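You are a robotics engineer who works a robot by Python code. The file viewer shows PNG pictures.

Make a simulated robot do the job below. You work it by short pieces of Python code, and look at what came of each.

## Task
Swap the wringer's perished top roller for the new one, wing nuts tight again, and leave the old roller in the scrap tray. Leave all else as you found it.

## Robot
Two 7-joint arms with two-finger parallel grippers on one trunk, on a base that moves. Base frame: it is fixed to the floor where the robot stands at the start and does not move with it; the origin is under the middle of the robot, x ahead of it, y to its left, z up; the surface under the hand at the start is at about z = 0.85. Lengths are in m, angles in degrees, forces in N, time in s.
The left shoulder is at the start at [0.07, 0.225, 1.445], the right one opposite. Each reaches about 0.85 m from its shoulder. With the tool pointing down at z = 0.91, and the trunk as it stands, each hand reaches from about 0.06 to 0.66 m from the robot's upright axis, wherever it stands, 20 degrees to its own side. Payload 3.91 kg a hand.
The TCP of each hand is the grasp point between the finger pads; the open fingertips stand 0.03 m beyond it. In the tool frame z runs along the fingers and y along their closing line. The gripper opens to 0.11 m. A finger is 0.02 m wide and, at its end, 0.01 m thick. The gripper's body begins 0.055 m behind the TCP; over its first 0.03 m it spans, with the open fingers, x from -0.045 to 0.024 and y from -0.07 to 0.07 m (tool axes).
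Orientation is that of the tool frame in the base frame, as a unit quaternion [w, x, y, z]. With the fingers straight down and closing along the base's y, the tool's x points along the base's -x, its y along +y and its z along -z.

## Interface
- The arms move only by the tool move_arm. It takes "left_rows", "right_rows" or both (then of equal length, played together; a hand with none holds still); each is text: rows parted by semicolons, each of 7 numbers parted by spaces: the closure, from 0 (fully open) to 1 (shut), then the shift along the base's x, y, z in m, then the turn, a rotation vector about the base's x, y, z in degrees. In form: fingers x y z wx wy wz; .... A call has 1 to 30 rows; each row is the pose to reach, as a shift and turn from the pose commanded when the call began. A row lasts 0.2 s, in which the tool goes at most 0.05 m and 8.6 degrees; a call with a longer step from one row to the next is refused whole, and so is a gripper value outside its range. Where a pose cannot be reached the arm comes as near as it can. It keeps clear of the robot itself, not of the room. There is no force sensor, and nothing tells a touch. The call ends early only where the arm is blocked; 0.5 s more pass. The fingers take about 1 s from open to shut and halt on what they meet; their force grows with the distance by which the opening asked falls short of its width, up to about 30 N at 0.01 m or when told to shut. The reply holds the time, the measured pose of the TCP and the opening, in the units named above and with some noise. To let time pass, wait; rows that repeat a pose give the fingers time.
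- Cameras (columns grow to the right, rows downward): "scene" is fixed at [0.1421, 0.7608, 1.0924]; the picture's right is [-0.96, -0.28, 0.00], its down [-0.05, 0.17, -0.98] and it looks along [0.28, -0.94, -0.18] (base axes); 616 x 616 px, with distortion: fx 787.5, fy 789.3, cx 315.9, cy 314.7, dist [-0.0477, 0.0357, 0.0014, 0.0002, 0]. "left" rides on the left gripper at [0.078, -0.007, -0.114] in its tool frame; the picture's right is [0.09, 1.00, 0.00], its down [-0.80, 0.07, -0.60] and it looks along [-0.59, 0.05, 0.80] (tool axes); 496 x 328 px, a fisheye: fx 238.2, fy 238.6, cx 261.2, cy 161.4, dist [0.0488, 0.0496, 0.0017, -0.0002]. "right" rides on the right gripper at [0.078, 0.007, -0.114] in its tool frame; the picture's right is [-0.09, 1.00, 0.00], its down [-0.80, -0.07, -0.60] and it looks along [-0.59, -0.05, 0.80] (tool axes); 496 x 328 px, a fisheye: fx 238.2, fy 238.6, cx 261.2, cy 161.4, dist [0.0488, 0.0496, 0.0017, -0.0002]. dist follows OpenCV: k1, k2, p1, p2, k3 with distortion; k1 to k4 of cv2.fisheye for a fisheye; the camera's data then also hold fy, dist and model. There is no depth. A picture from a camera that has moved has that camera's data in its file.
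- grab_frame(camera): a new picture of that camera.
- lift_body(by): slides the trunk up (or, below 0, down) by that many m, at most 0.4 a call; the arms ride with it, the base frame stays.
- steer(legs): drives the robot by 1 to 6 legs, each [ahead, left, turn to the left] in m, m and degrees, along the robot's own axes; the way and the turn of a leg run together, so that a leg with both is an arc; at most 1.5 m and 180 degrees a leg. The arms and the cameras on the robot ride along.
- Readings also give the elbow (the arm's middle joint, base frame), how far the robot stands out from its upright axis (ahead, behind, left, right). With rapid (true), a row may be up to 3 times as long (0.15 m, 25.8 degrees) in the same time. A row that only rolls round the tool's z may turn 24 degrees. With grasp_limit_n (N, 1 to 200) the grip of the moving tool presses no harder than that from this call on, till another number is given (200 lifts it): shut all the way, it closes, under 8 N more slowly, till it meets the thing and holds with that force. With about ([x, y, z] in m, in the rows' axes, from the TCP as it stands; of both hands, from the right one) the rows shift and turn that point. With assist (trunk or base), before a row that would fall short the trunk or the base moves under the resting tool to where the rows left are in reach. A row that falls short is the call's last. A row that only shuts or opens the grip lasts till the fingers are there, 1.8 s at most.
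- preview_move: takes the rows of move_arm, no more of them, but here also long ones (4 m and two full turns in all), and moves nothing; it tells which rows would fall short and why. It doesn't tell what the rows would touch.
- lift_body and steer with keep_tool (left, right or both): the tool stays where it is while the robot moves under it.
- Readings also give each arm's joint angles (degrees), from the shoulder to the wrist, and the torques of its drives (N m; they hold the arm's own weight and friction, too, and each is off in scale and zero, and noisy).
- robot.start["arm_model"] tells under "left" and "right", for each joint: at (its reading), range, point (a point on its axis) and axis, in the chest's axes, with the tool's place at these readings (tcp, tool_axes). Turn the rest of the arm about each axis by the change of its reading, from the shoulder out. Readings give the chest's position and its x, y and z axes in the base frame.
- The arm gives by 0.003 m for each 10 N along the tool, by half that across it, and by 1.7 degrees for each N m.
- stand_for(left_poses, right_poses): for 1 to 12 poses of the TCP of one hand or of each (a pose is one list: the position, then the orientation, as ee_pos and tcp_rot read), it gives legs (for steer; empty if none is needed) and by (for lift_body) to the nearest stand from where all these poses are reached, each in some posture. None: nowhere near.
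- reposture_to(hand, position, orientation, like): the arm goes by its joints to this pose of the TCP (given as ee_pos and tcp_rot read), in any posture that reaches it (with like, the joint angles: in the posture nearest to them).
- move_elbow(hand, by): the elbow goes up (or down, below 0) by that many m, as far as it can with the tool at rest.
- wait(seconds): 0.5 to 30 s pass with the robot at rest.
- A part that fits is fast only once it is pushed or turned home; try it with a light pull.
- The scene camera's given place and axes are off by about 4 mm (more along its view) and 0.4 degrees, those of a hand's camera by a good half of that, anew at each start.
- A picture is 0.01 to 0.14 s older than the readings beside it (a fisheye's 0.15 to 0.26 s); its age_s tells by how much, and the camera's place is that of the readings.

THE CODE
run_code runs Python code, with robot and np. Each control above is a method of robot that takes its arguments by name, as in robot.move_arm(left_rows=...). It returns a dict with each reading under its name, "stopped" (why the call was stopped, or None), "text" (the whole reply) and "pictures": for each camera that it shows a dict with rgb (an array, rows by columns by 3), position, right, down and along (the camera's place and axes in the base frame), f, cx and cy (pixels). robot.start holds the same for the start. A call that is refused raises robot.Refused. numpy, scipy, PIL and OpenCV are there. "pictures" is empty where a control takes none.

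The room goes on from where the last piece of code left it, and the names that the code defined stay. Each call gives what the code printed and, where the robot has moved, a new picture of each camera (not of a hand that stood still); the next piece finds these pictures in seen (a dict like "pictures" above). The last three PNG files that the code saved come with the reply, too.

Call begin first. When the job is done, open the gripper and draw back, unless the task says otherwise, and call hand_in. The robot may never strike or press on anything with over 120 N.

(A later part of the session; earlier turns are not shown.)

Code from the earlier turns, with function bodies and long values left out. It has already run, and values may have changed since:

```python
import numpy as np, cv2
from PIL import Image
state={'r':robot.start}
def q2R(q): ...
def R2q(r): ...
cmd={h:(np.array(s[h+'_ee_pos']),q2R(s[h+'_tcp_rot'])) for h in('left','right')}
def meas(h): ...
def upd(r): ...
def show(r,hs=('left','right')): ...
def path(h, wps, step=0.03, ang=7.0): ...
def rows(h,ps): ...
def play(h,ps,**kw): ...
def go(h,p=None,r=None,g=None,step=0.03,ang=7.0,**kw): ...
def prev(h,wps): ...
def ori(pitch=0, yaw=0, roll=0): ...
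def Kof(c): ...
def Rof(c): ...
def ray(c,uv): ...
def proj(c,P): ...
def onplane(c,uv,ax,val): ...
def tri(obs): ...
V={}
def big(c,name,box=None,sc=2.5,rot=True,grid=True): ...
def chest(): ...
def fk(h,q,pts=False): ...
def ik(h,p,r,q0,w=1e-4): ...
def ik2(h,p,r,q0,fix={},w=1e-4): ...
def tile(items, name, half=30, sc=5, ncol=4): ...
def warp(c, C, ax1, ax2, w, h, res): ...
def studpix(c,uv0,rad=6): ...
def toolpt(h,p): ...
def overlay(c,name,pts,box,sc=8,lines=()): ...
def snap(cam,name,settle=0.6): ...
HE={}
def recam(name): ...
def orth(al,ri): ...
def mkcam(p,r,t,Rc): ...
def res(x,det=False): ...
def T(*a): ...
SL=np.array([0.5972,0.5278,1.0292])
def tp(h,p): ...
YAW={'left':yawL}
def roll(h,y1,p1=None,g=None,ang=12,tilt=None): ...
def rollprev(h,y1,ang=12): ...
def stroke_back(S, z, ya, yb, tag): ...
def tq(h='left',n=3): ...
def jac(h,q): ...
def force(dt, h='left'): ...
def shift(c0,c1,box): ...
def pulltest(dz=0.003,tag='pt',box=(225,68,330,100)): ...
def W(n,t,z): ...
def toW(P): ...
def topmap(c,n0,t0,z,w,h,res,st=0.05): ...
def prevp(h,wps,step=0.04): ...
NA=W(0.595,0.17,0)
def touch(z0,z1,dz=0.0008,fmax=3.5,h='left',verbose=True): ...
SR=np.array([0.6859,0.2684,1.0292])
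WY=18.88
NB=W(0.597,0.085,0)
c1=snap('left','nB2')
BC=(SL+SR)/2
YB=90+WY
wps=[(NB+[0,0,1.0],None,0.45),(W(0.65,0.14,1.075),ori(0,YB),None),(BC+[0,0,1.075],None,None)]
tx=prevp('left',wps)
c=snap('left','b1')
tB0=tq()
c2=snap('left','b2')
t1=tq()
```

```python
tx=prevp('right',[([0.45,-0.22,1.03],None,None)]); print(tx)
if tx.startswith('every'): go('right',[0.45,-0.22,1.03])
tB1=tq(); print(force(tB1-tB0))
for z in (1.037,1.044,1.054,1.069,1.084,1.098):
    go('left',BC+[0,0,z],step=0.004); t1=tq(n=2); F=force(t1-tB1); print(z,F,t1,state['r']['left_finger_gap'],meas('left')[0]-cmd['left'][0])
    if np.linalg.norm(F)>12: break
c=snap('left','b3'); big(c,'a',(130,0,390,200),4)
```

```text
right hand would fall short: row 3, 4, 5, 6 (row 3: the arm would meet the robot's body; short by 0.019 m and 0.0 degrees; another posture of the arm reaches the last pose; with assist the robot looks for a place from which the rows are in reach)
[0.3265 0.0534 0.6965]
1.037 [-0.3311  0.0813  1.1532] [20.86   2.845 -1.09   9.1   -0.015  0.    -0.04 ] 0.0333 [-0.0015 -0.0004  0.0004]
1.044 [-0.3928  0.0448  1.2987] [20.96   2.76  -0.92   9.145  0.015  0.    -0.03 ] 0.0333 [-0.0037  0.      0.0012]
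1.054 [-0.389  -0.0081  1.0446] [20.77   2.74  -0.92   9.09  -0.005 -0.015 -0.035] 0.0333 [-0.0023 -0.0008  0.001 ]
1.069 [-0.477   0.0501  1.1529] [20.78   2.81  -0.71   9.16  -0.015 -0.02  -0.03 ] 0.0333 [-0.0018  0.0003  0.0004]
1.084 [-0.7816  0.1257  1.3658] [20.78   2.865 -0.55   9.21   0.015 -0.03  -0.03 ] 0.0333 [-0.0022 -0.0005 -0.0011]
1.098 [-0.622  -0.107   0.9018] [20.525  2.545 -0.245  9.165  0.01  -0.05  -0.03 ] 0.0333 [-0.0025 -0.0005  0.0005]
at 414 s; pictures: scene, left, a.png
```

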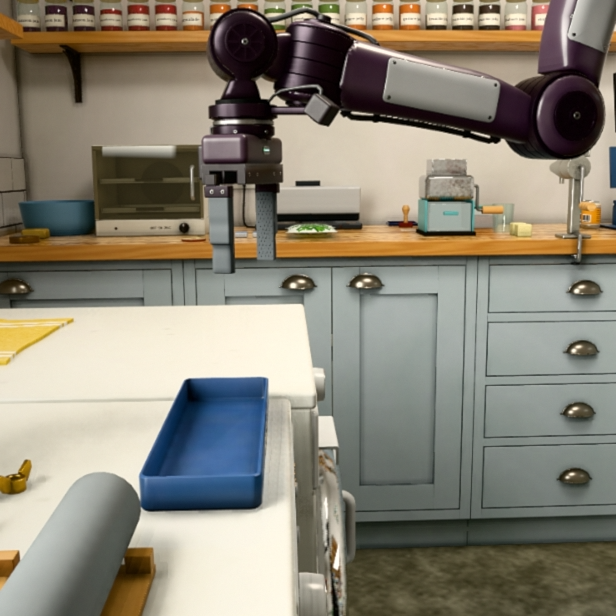

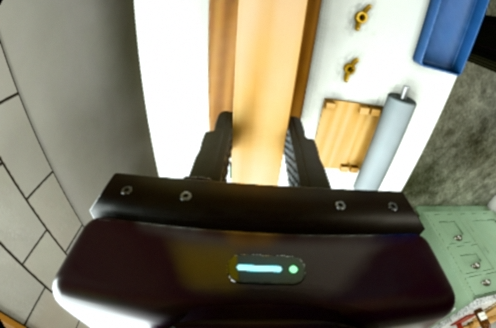

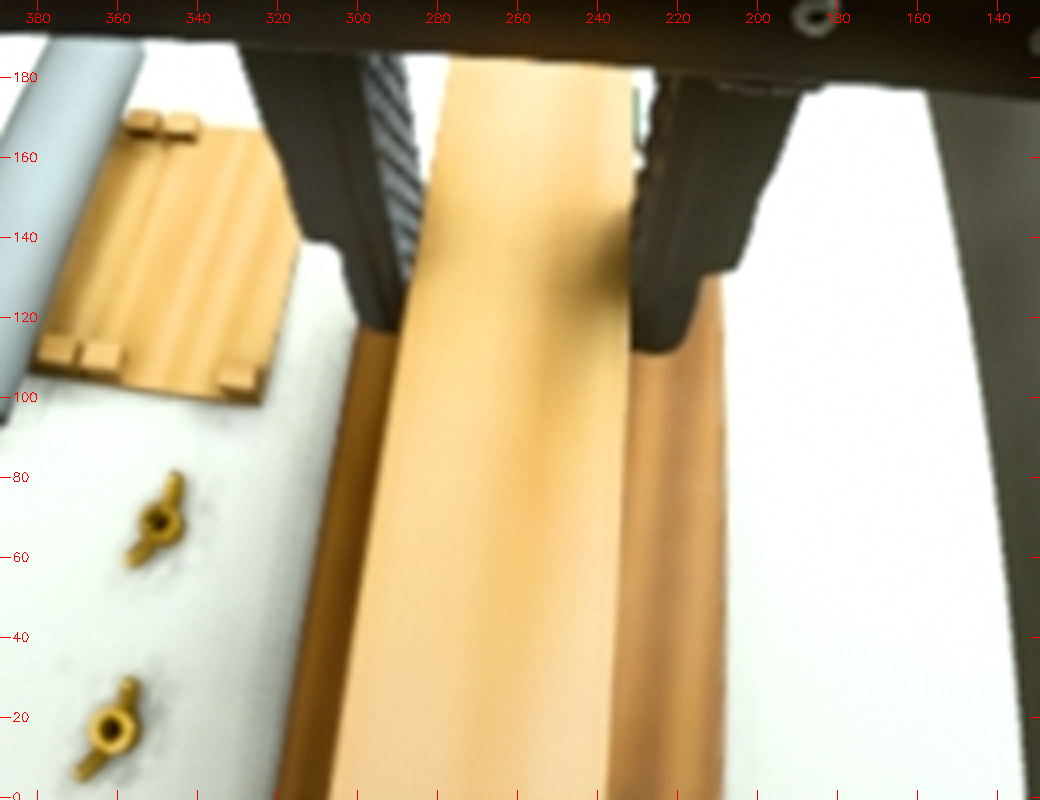

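```python
HE['right']=(np.array([0.0777,0.0055,-0.1135]),orth([-0.5925,-0.051,0.804],[-0.087,0.9962,0.0]))
for P_,o_ in [(W(0.62,-0.12,1.03),ori(45,70)),(W(0.62,-0.10,1.02),ori(40,60)),(W(0.60,-0.08,1.02),ori(40,50))]:
    print(P_,prevp('right',[(P_,o_,None)]))
```

```text
[0.6255 0.0871 1.03  ] right hand would fall short: row 3, 4, 5, 6, 7, 8, 9, 10, 11 (row 3: the arm would meet the robot's body; short by 0.013 m and 5.0 degrees; another posture of the arm reaches the last pose; with assist the robot looks for a place from which the rows are in reach)
[0.619 0.106 1.02 ] right hand would fall short: row 3, 4, 5, 6, 7, 8, 9 (row 3: the arm would meet the robot's body; short by 0.021 m and 7.0 degrees; another posture of the arm reaches the last pose; with assist the robot looks for a place from which the rows are in reach)
[0.5936 0.1185 1.02  ] every row is in reach
at 414 s; pictures: scene
```

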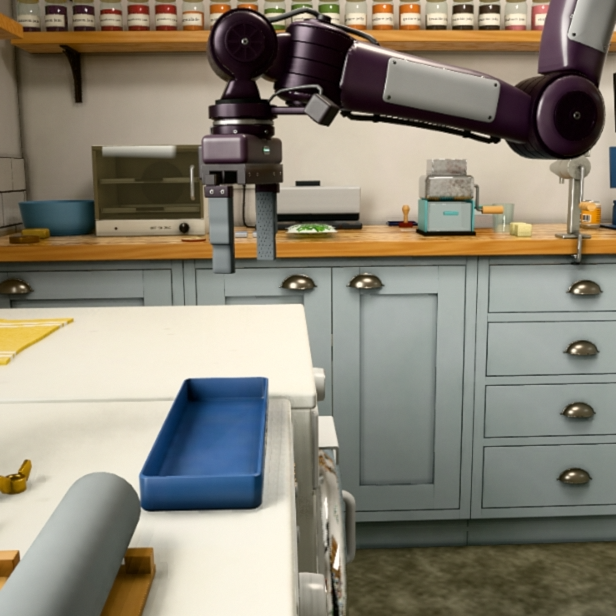

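```python
go('right',W(0.60,-0.08,1.02),ori(40,50)); c=snap('right','o0'); show(state['r'])
big(c,'a',(150,40,420,200),4.5)
```

```text
t 417.6 stopped None
left [0.6392, 0.3976, 1.0984] [0.0, 0.812, -0.583, -0.001] gap 0.0333 q [52.6, 10.9, 1.7, 41.2, 51.8, -96.6, 47.4] tq [20.9, 2.71, -0.32, 8.96, -0.01, -0.04, -0.06]
right [0.5935, 0.1173, 1.0191] [0.306, -0.397, 0.853, 0.145] gap 0.1101 q [26.2, -7.8, -28.1, 64.2, -28.0, -48.5, 8.6] tq [9.35, -6.16, 1.19, 6.99, 0.29, 0.47, -0.04]
at 418 s; pictures: scene, right, a.png
```

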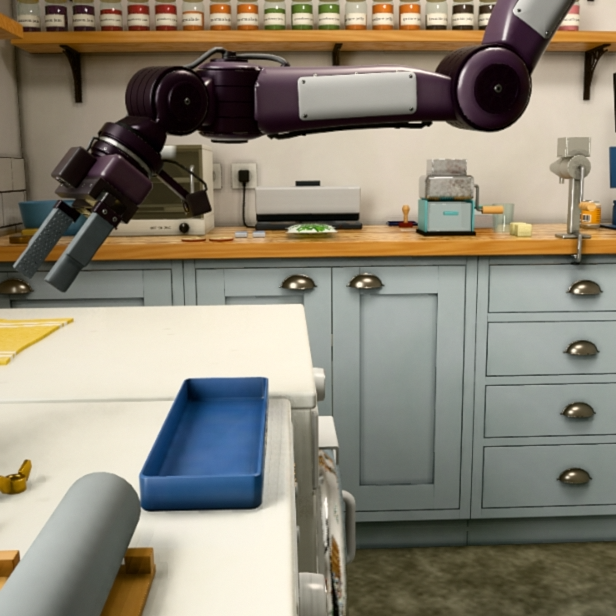

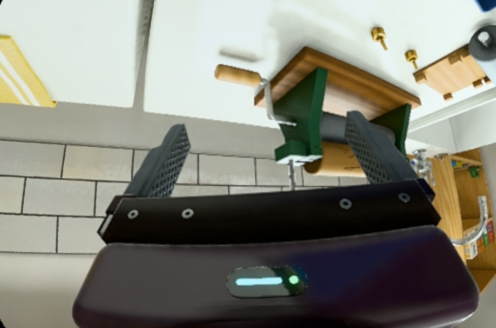

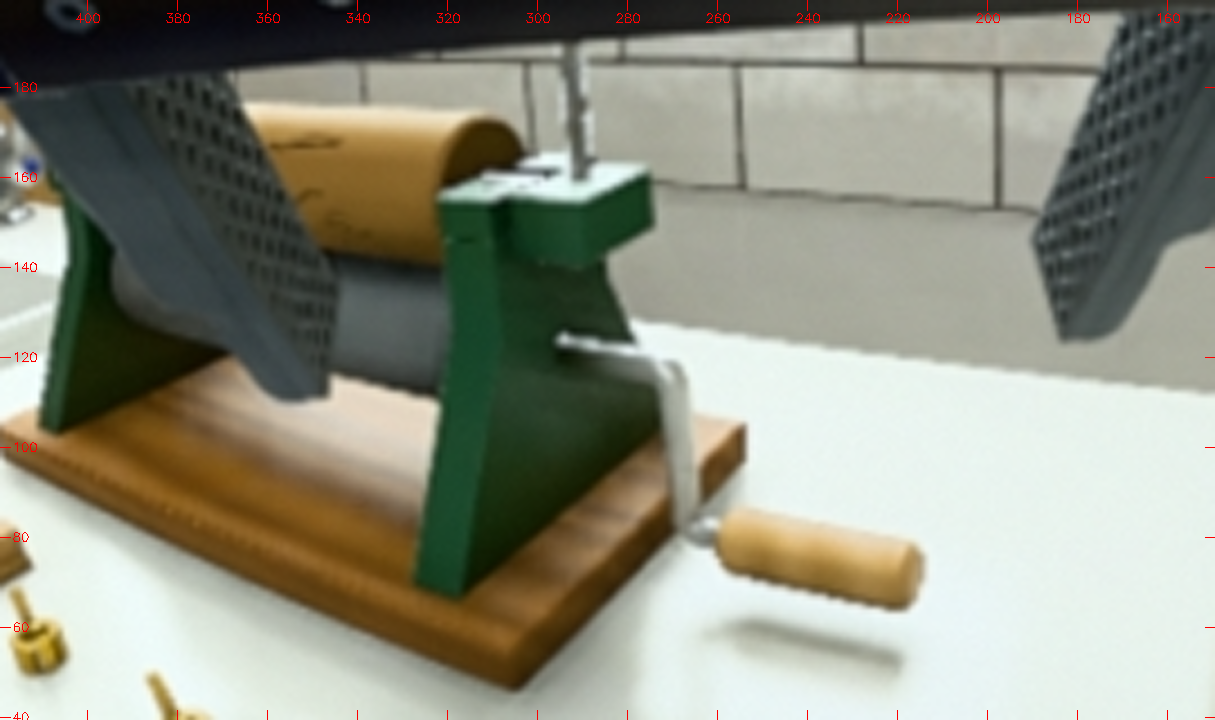

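```python
OBS=(W(0.645,-0.045,1.065),ori(60,58))
tx=prevp('right',[(OBS[0],OBS[1],None)]); print(tx)
if tx.startswith('every'):
    go('right',*OBS); c=snap('right','o1'); show(state['r'],['right'])
    big(c,'a',(170,50,420,190),5)
```

```text
every row is in reach
t 419.6 stopped None
right [0.6251, 0.1648, 1.064] [0.437, -0.423, 0.756, 0.242] gap 0.1101 q [30.9, -10.5, -23.8, 54.9, -33.3, -25.7, 1.4] tq [9.92, -6.04, 1.09, 7.26, 0.15, 0.68, -0.04]
at 420 s; pictures: scene, right, a.png
```

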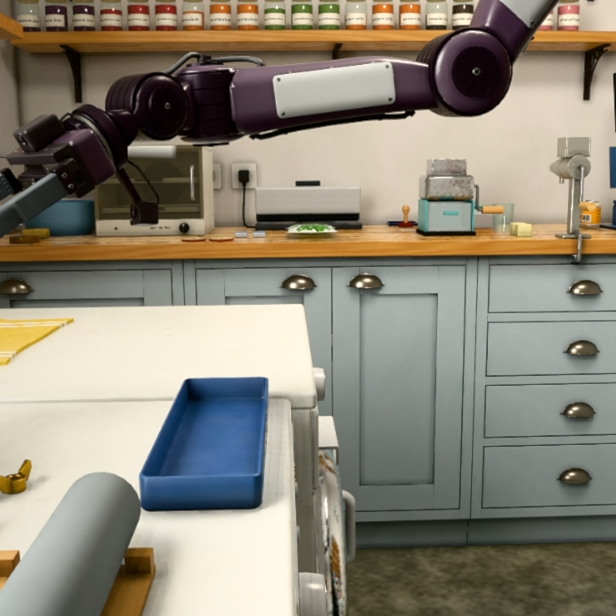

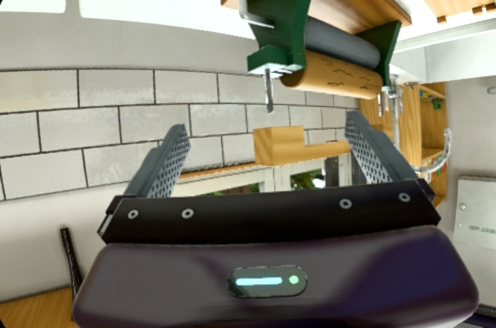

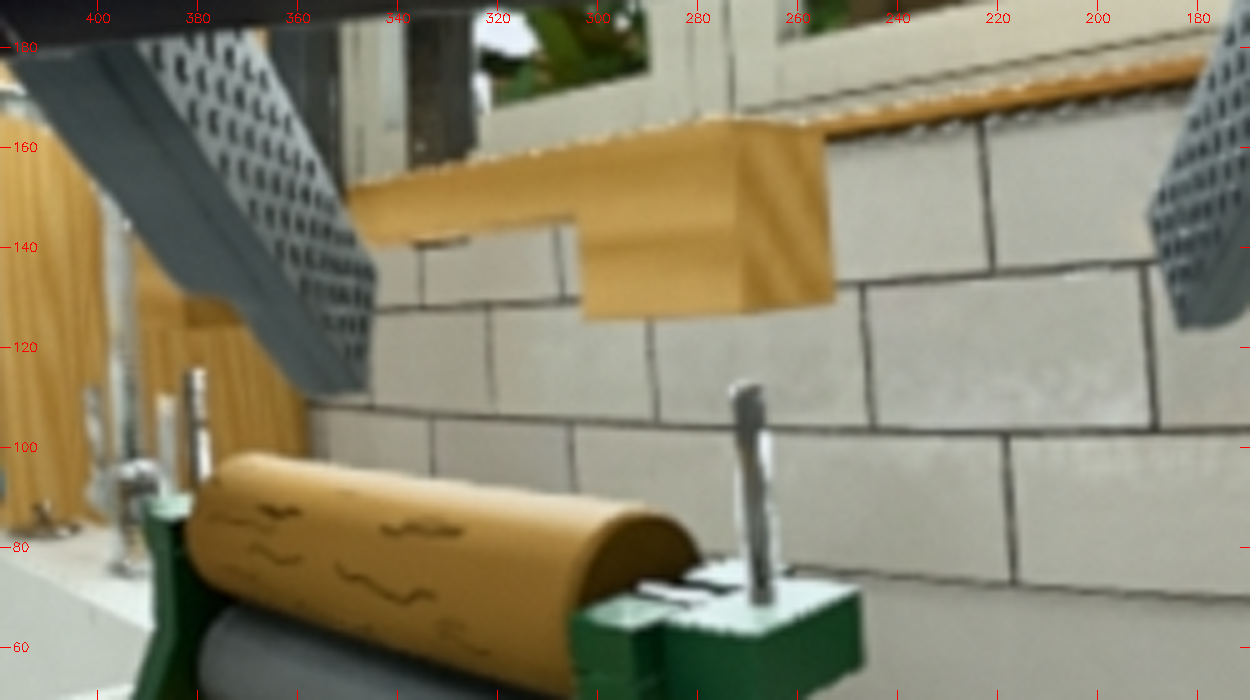

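```python
PARK=(np.array([0.55,-0.24,1.05]),ori(35,20))
wps=[(W(0.58,-0.12,1.05),ori(45,50),None),(PARK[0],PARK[1],None)]
tx=prevp('right',wps); print(tx)
if tx.startswith('every'):
    play('right',path('right',wps)); show(state['r'],['right'])
    BP=W(0.545,0.0,0)
    wps=[(W(0.66,0.13,1.09),None,None),(W(0.60,0.04,1.02),None,None),(BP+[0,0,0.95],None,None)]
    tx=prevp('left',wps); print(tx)
    if tx.startswith('every'):
        play('left',path('left',wps,step=0.015)); c=snap('left','b4'); show(state['r'],['left']); big(c,'a',(100,0,420,200),4)
```

```text
every row is in reach
t 423.7 stopped None
right [0.5512, -0.2398, 1.0516] [0.295, -0.167, 0.939, 0.055] gap 0.1101 q [5.5, 10.6, 11.1, 98.0, -58.7, -59.1, 32.6] tq [6.38, 2.69, 1.63, 6.42, 0.67, 0.32, -0.06]
every row is in reach
t 429.8 stopped None
left [0.5141, 0.1756, 0.9501] [-0.001, 0.813, -0.582, -0.001] gap 0.0333 q [19.5, -6.9, -11.9, 68.6, 66.0, -87.2, 56.3] tq [13.84, -2.43, -0.67, 8.78, -0.04, 0.02, -0.04]
at 430 s; pictures: scene, right, left, a.png
```

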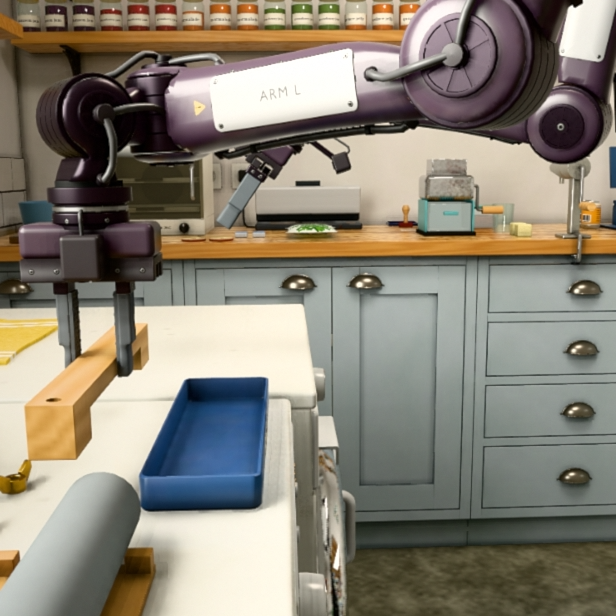

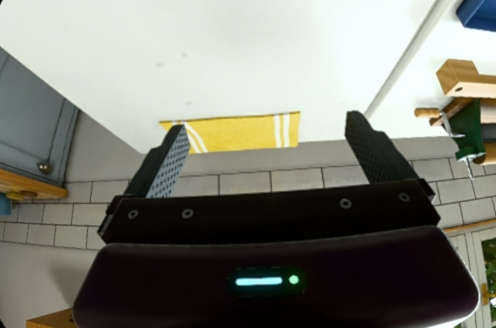

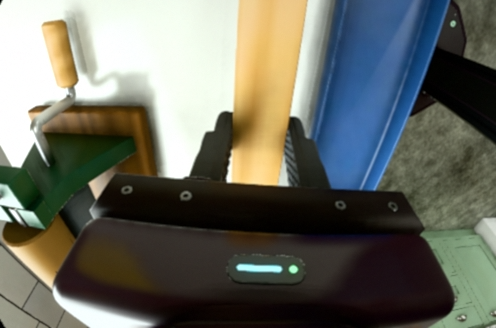

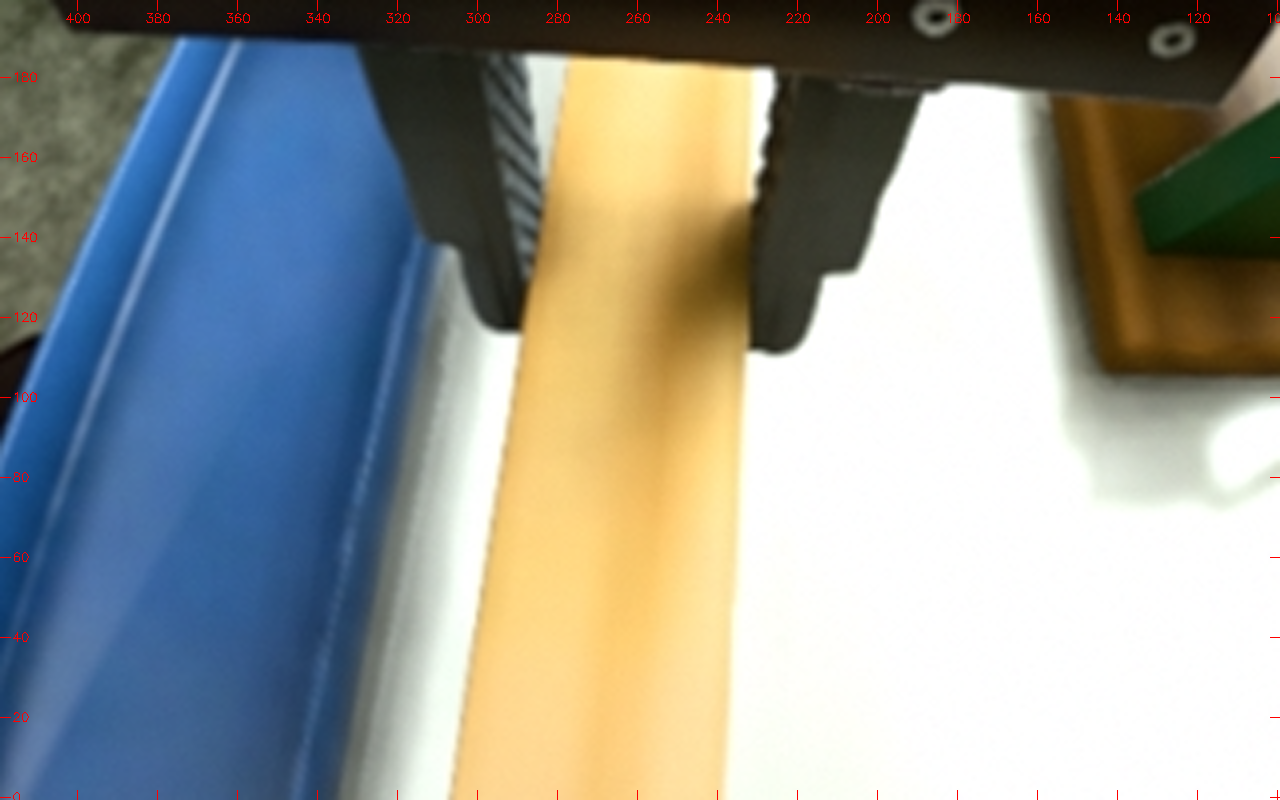

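```python
snap('scene','sB0'); z,out=touch(0.909,0.898,fmax=3.0); snap('scene','sB1'); snap('left','b5')
print(tq())
```

```text
0.9082 [ 0.1747 -0.5197 -0.3158] 0.9091
0.9074 [-0.0053 -0.1903 -0.1523] 0.9088
0.9066 [ 0.0596 -0.1416 -0.0913] 0.9086
0.9058 [ 0.1986 -0.1815 -0.3942] 0.9061
0.905 [ 0.2078 -0.1291 -0.2908] 0.9058
0.9042 [ 0.1849 -0.2447 -0.1529] 0.9058
0.9034 [ 0.2624 -0.2371 -0.578 ] 0.9042
0.9026 [ 0.1519 -0.1873 -0.4086] 0.9029
0.9018 [-0.056  -0.4525 -0.4629] 0.9027
0.901 [-0.2137  0.5672 -3.3637] 0.9009
[12.17   -2.3233 -0.49    8.2367 -0.08    0.2333 -0.1133]
at 451 s; pictures: scene, left
```

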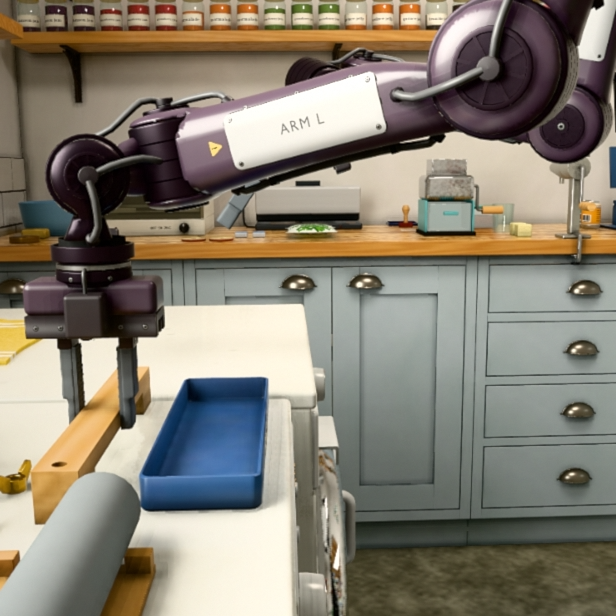

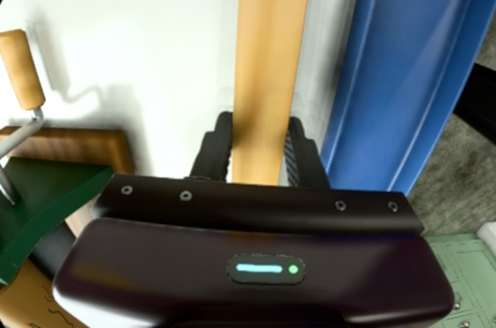

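```python
zBP=0.9015
go('left',BP+[0,0,zBP]); snap('scene','sB1'); go('left',None,None,g=0.66); go('left',None,None,g=0.52); snap('left','b6'); snap('scene','sB2')
go('left',BP+[0,0,0.96],step=0.012); snap('scene','sB3')
print(shift(V['sB1'],V['sB3'],(25,440,80,520)))
wps=[(W(0.60,0.04,1.03),None,0.1),(W(0.68,0.07,1.08),None,None),(W(0.7358,0.07,1.08),None,None)]
tx=prevp('left',wps); print(tx)
if tx.startswith('every'):
    play('left',path('left',wps,step=0.025)); c=snap('left','w0'); big(c,'a',(180,30,340,190),6)
    go('left',W(0.7358,0.26,1.08)); c=snap('left','w1'); big(c,'b',(180,30,340,190),6)
```

```text
[-0.0152  0.0896]
every row is in reach
at 464 s; pictures: scene, left, a.png, b.png
```

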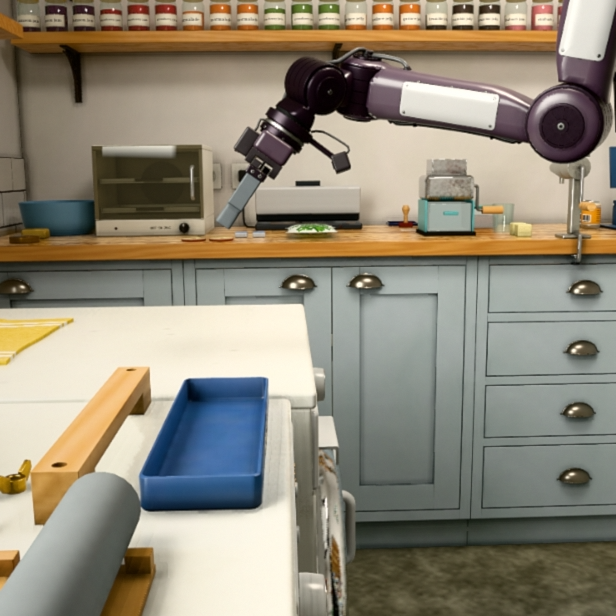

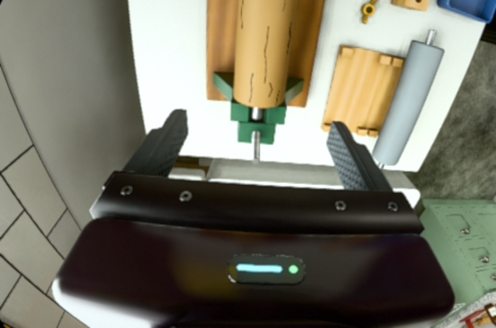

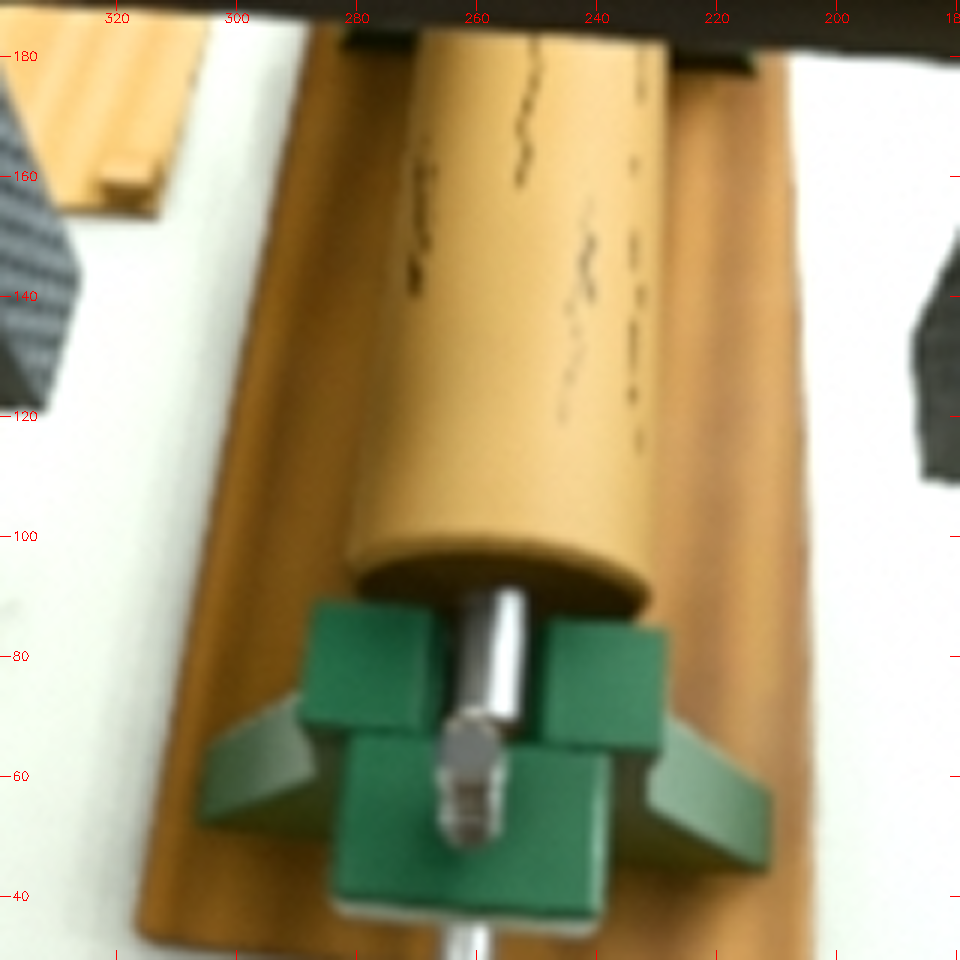

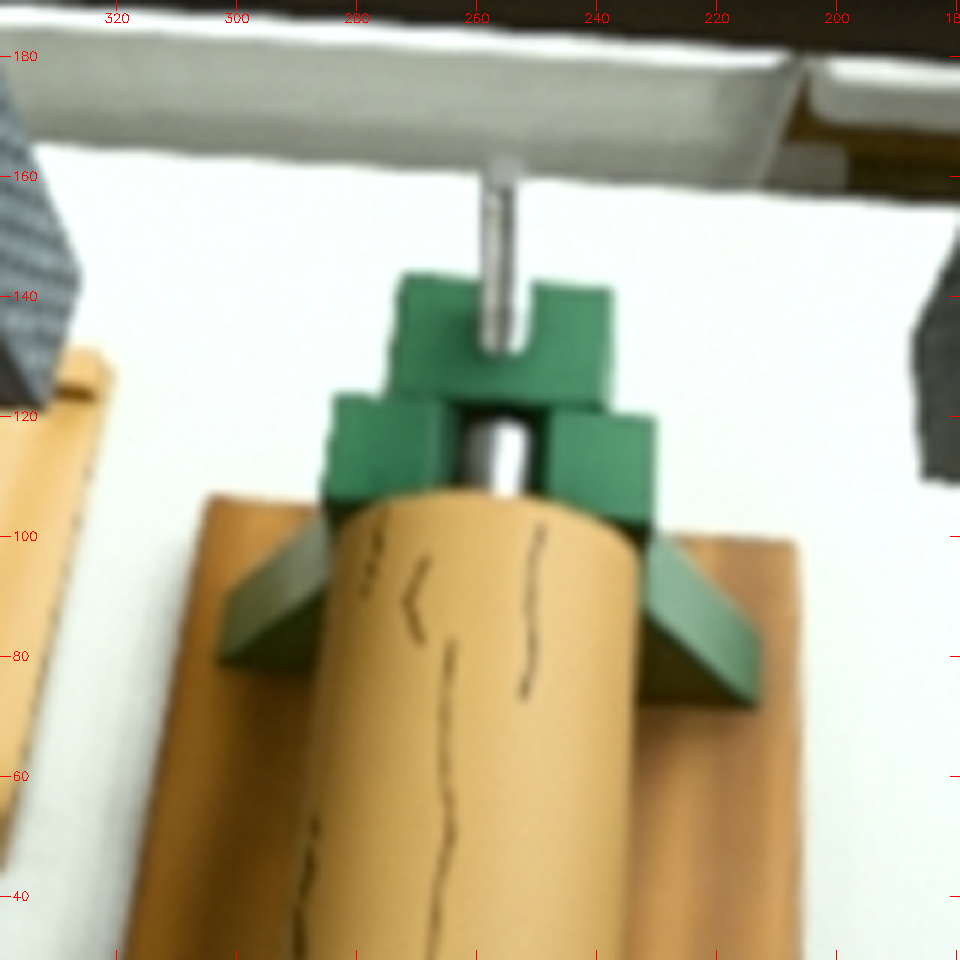

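```python
roll('left',WY,W(0.7358,0.275,1.08)); c=snap('left','w2')
go('left',W(0.7358,0.065,1.08)); c=snap('left','w3')
ims=[topmap(V[n],0.7358,t0,0.980,0.09,0.08,0.00015,0.01) for n,t0 in (('w1',0.285),('w0',0.053),('w2',0.285),('w3',0.053))]
Image.fromarray(np.vstack([np.hstack(ims[:2]),np.hstack(ims[2:])])).save('a.png')
big(V['w2'],'b',(200,40,340,140),8); big(V['w3'],'c',(180,40,320,140),8)
```

```text
at 470 s; pictures: scene, left, a.png, b.png, c.png
```

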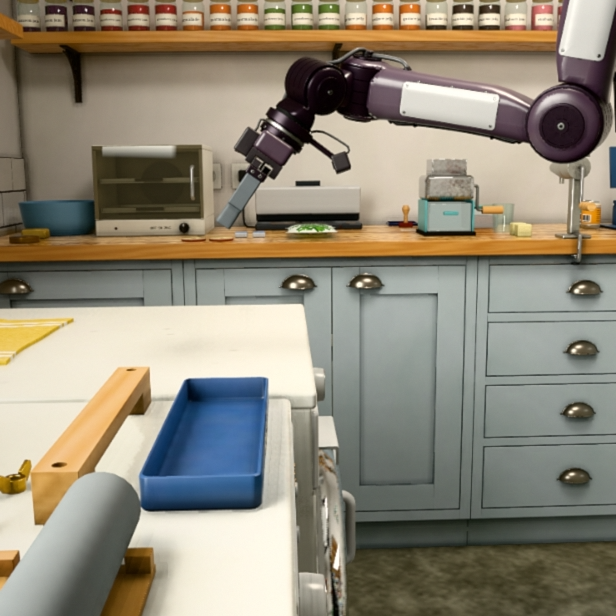

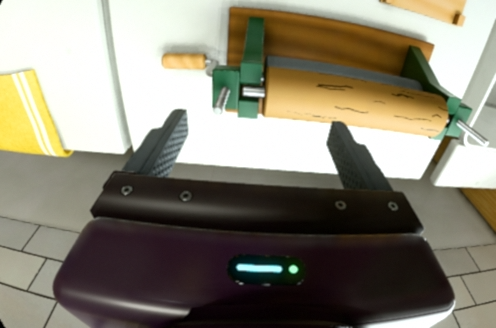

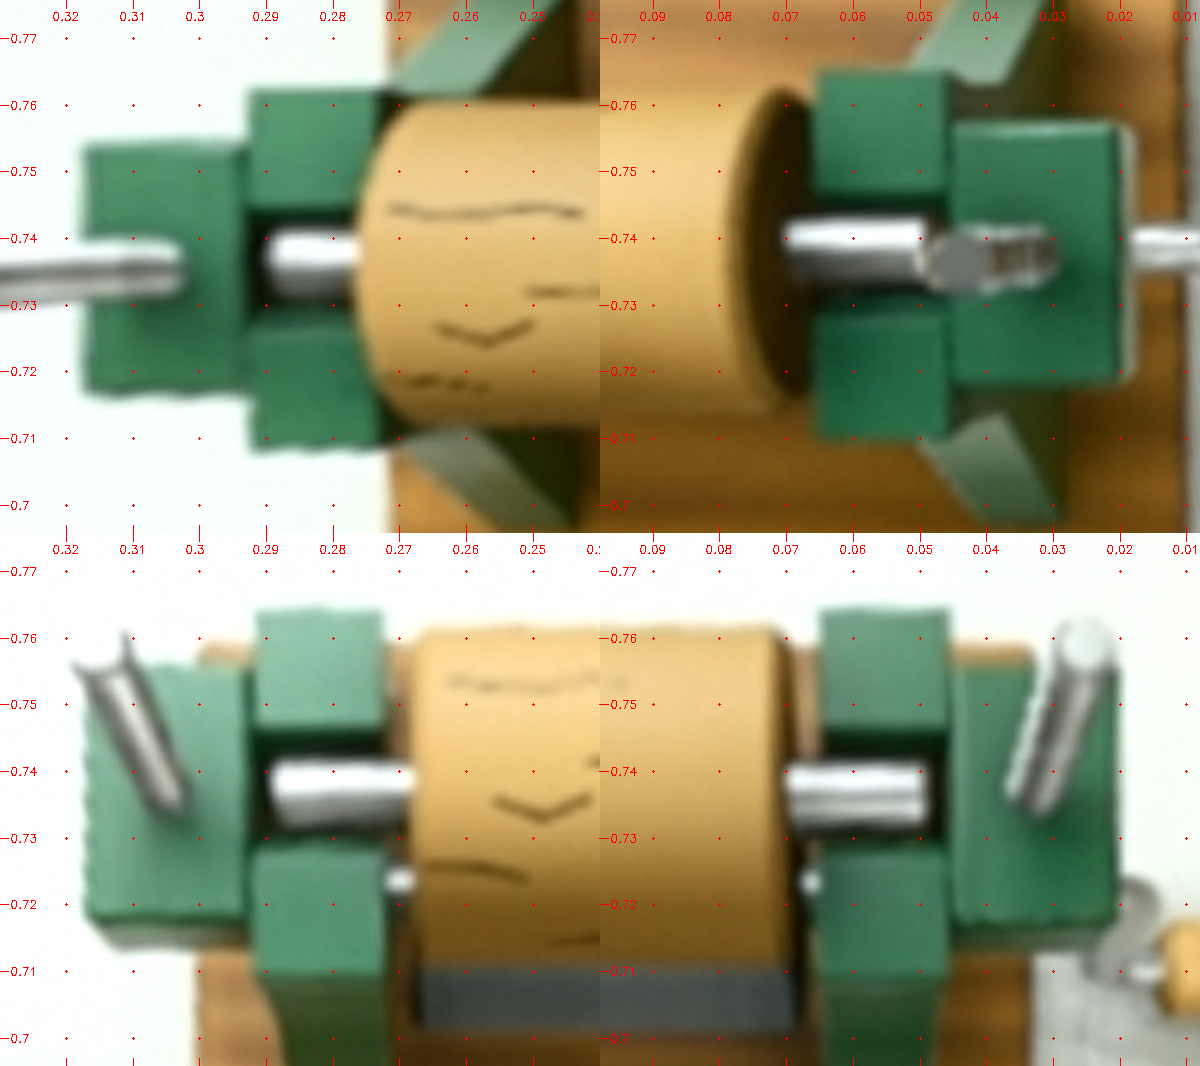

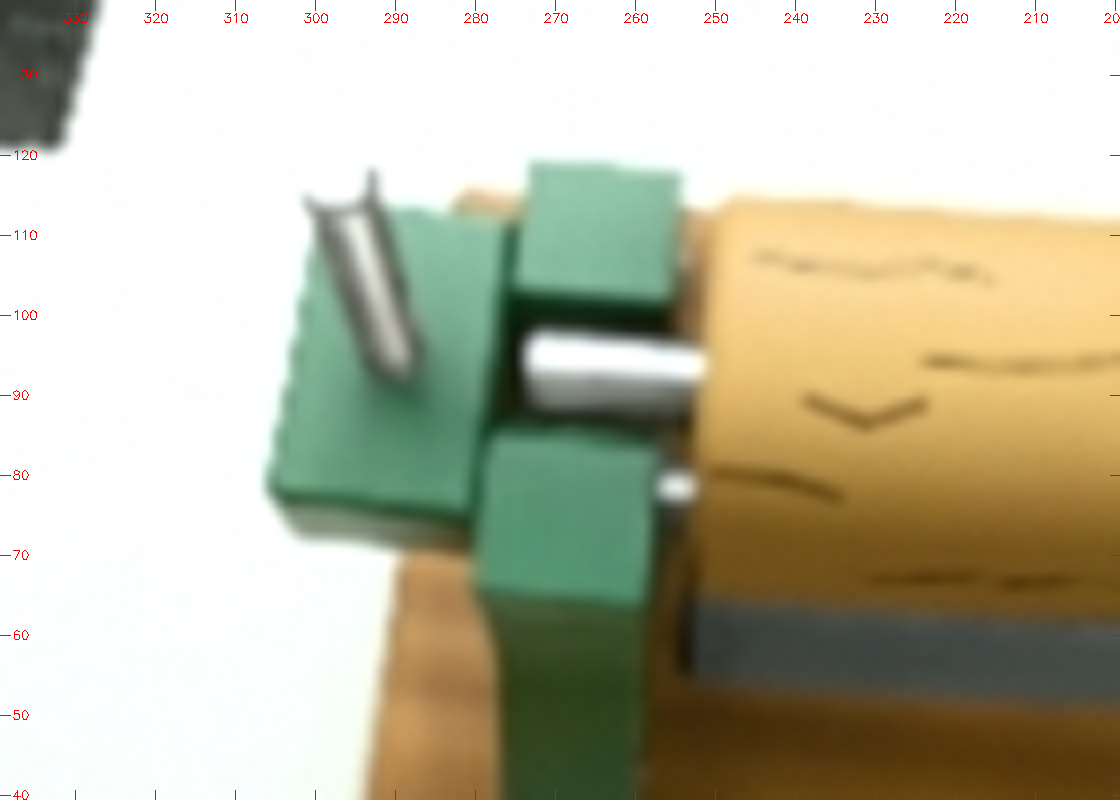

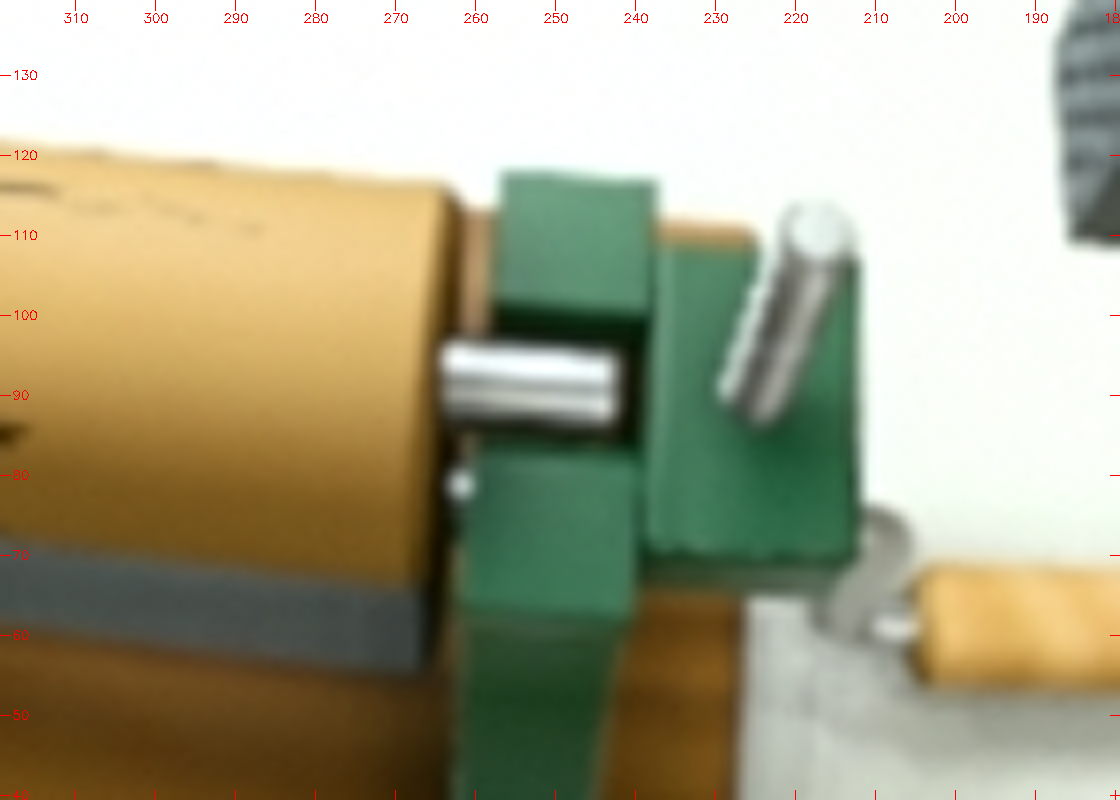

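```python
wps=[(W(0.64,0.04,1.06),None,0.0),(W(0.47,0.0,0.99),None,None)]
tx=prevp('left',wps); print(tx)
if tx.startswith('every'):
    play('left',path('left',wps,step=0.03)); c=snap('left','y0'); show(state['r'],['left'])
    wps=[(W(0.50,0.295,0.99),None,None)]; tx=prevp('left',wps); print(tx)
    if tx.startswith('every'):
        play('left',path('left',wps,step=0.03)); c=snap('left','y1'); show(state['r'],['left'])
        big(V['y0'],'a',(20,30,480,200),2.8); big(V['y1'],'b',(100,40,420,190),4)
```

```text
every row is in reach
t 473.5 stopped None
left [0.4424, 0.1512, 0.9924] [0.002, -0.166, 0.986, 0.003] gap 0.11 q [-0.3, -3.3, -4.7, 99.2, -21.7, -99.5, 45.2] tq [9.01, -2.27, -0.53, 8.66, -0.01, -0.01, 0.0]
left hand would fall short: row 5, 6, 7, 8 (row 5: the arm would meet the robot's body; short by 0.012 m and 0.0 degrees; another posture of the arm reaches the last pose; with assist the robot looks for a place from which the rows are in reach)
at 474 s; pictures: scene, left
```

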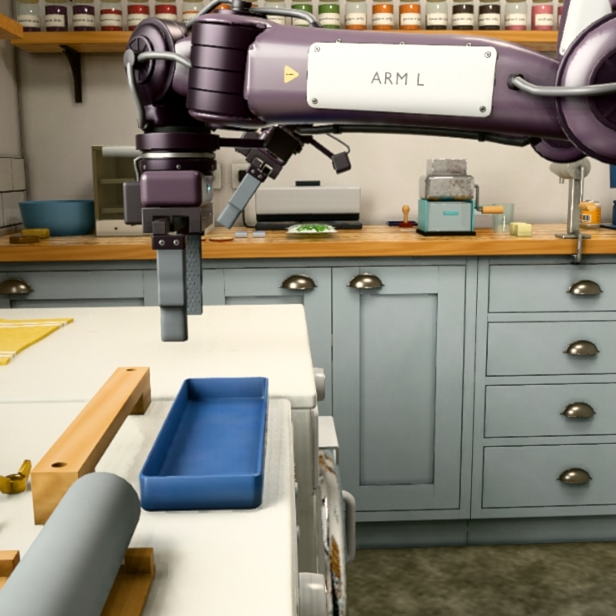

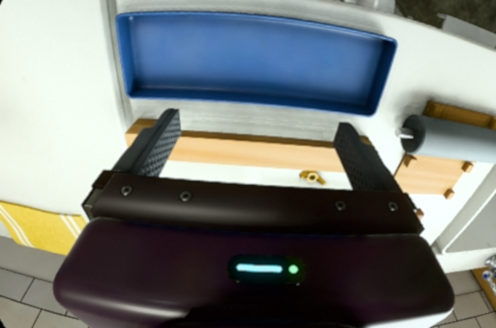

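```python
big(V['y0'],'a',(100,0,420,130),4)
ims=[topmap(V[n],0.45,-0.01,0.88,0.36,0.14,0.0003,0.02) for n in ('y0','r0','s0')]
Image.fromarray(np.vstack(ims)).save('b.png')
```

```text
at 474 s; pictures: a.png, b.png
```

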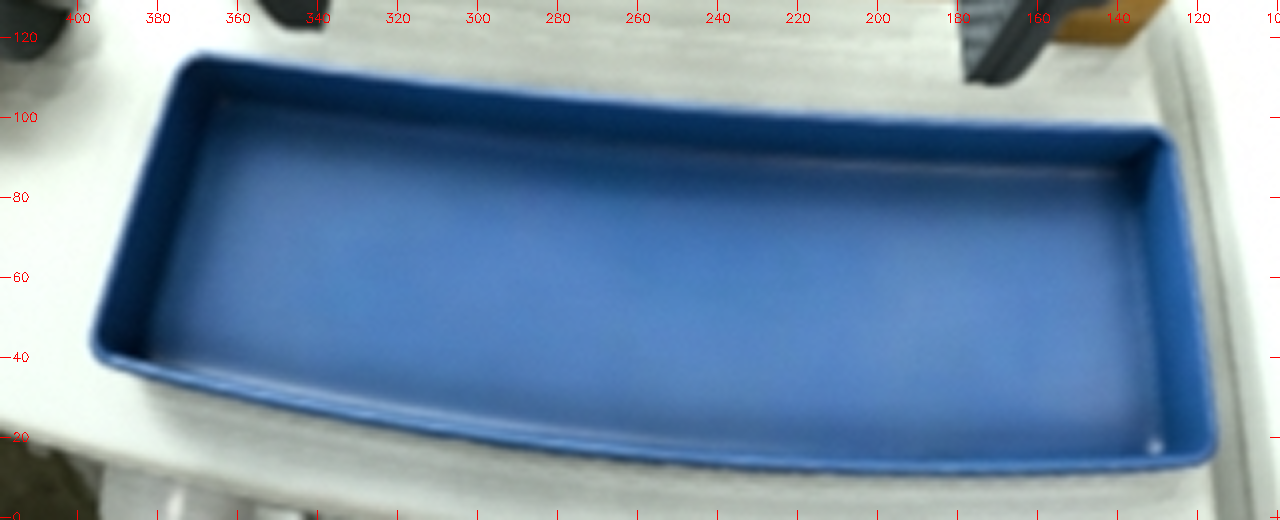

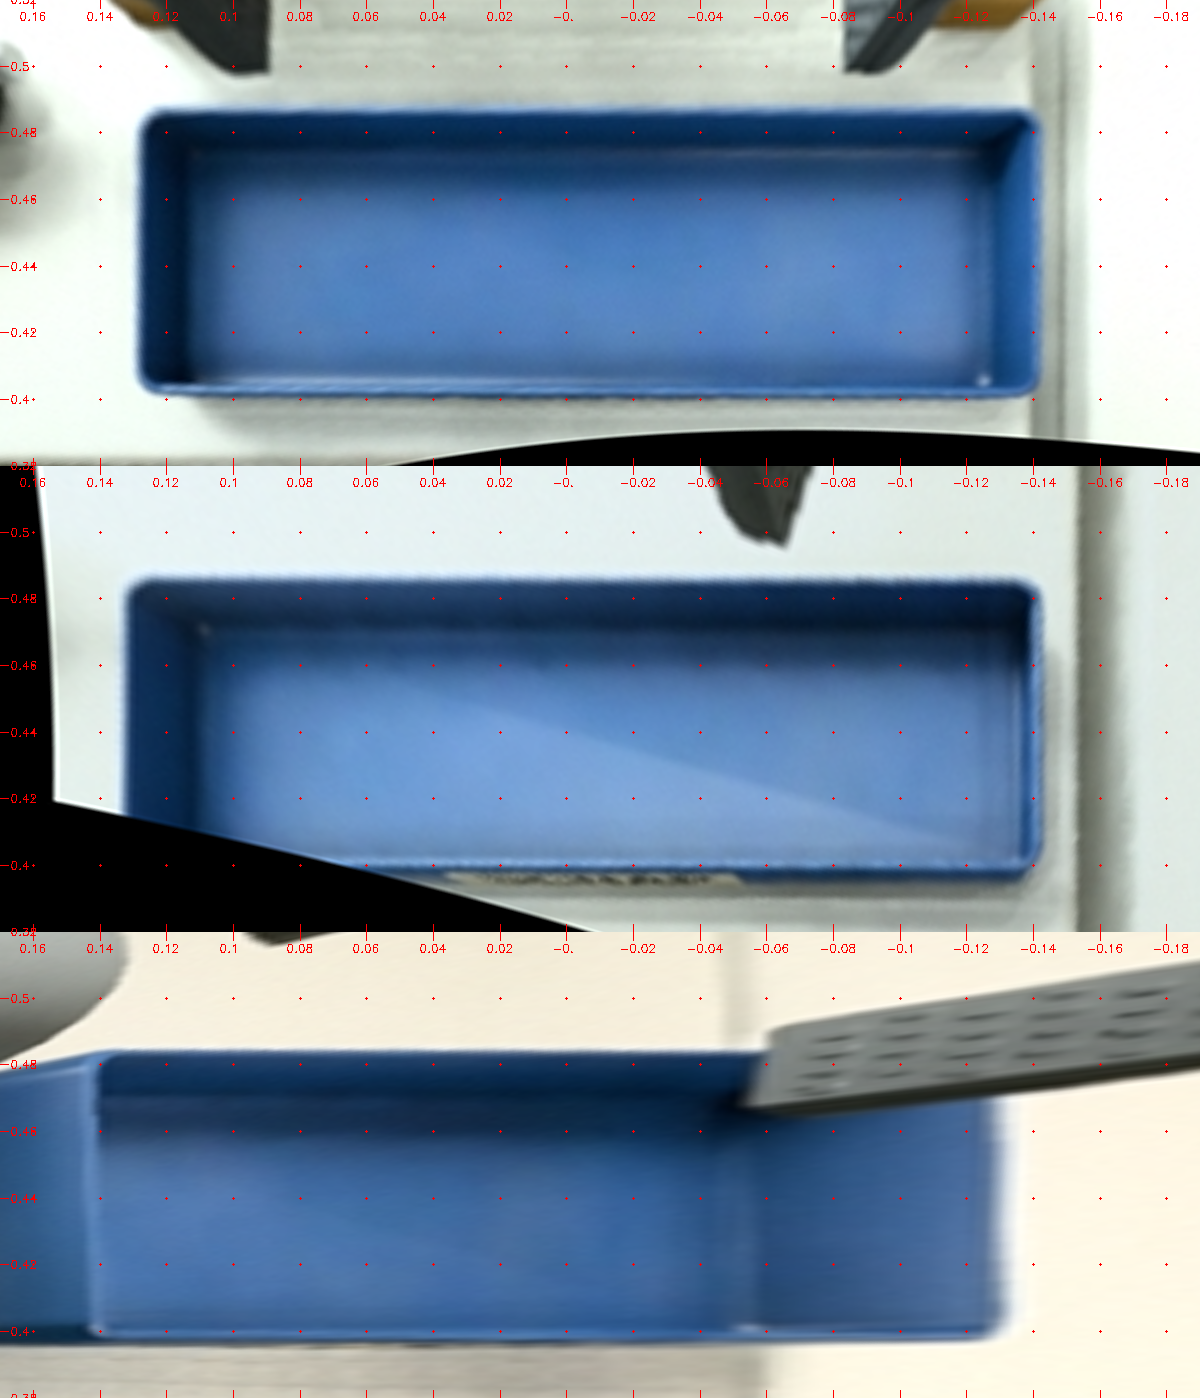

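```python
RC=W(0.7365,0.169,0)
wps=[(W(0.56,0.06,1.02),ori(0,60),0.2),(W(0.66,0.14,1.06),ori(0,YB),None),(RC+[0,0,1.06],None,None)]
tx=prevp('left',wps+[(RC+[0,0,0.997],None,None)]); print(tx)
if tx.startswith('every'):
    play('left',path('left',wps,step=0.03)); YAW['left']=YB; c=snap('left','ro0')
    go('left',RC+[0,0,0.997],step=0.01); c=snap('left','ro1'); tR0=tq(); show(state['r'],['left'])
    go('left',None,None,g=1.0); c2=snap('left','ro2'); t1=tq(); print(state['r']['left_finger_gap'],force(t1-tR0),t1-tR0)
    big(c,'a',(130,0,390,200),4);big(c2,'b',(130,0,390,200),4)
```

```text
every row is in reach
t 483.2 stopped None
left [0.6399, 0.3977, 0.9961] [-0.003, 0.814, -0.581, -0.001] gap 0.0882 q [47.6, 11.3, 11.6, 33.2, 9.4, -81.3, 83.6] tq [19.56, 3.37, -0.28, 8.9, -0.03, 0.02, -0.03]
0.0489 [-2.2934 -0.921  -2.1178] [-2.1067 -0.5533 -0.09   -1.49    0.0067 -0.47   -0.    ]
at 487 s; pictures: scene, left, a.png, b.png
```

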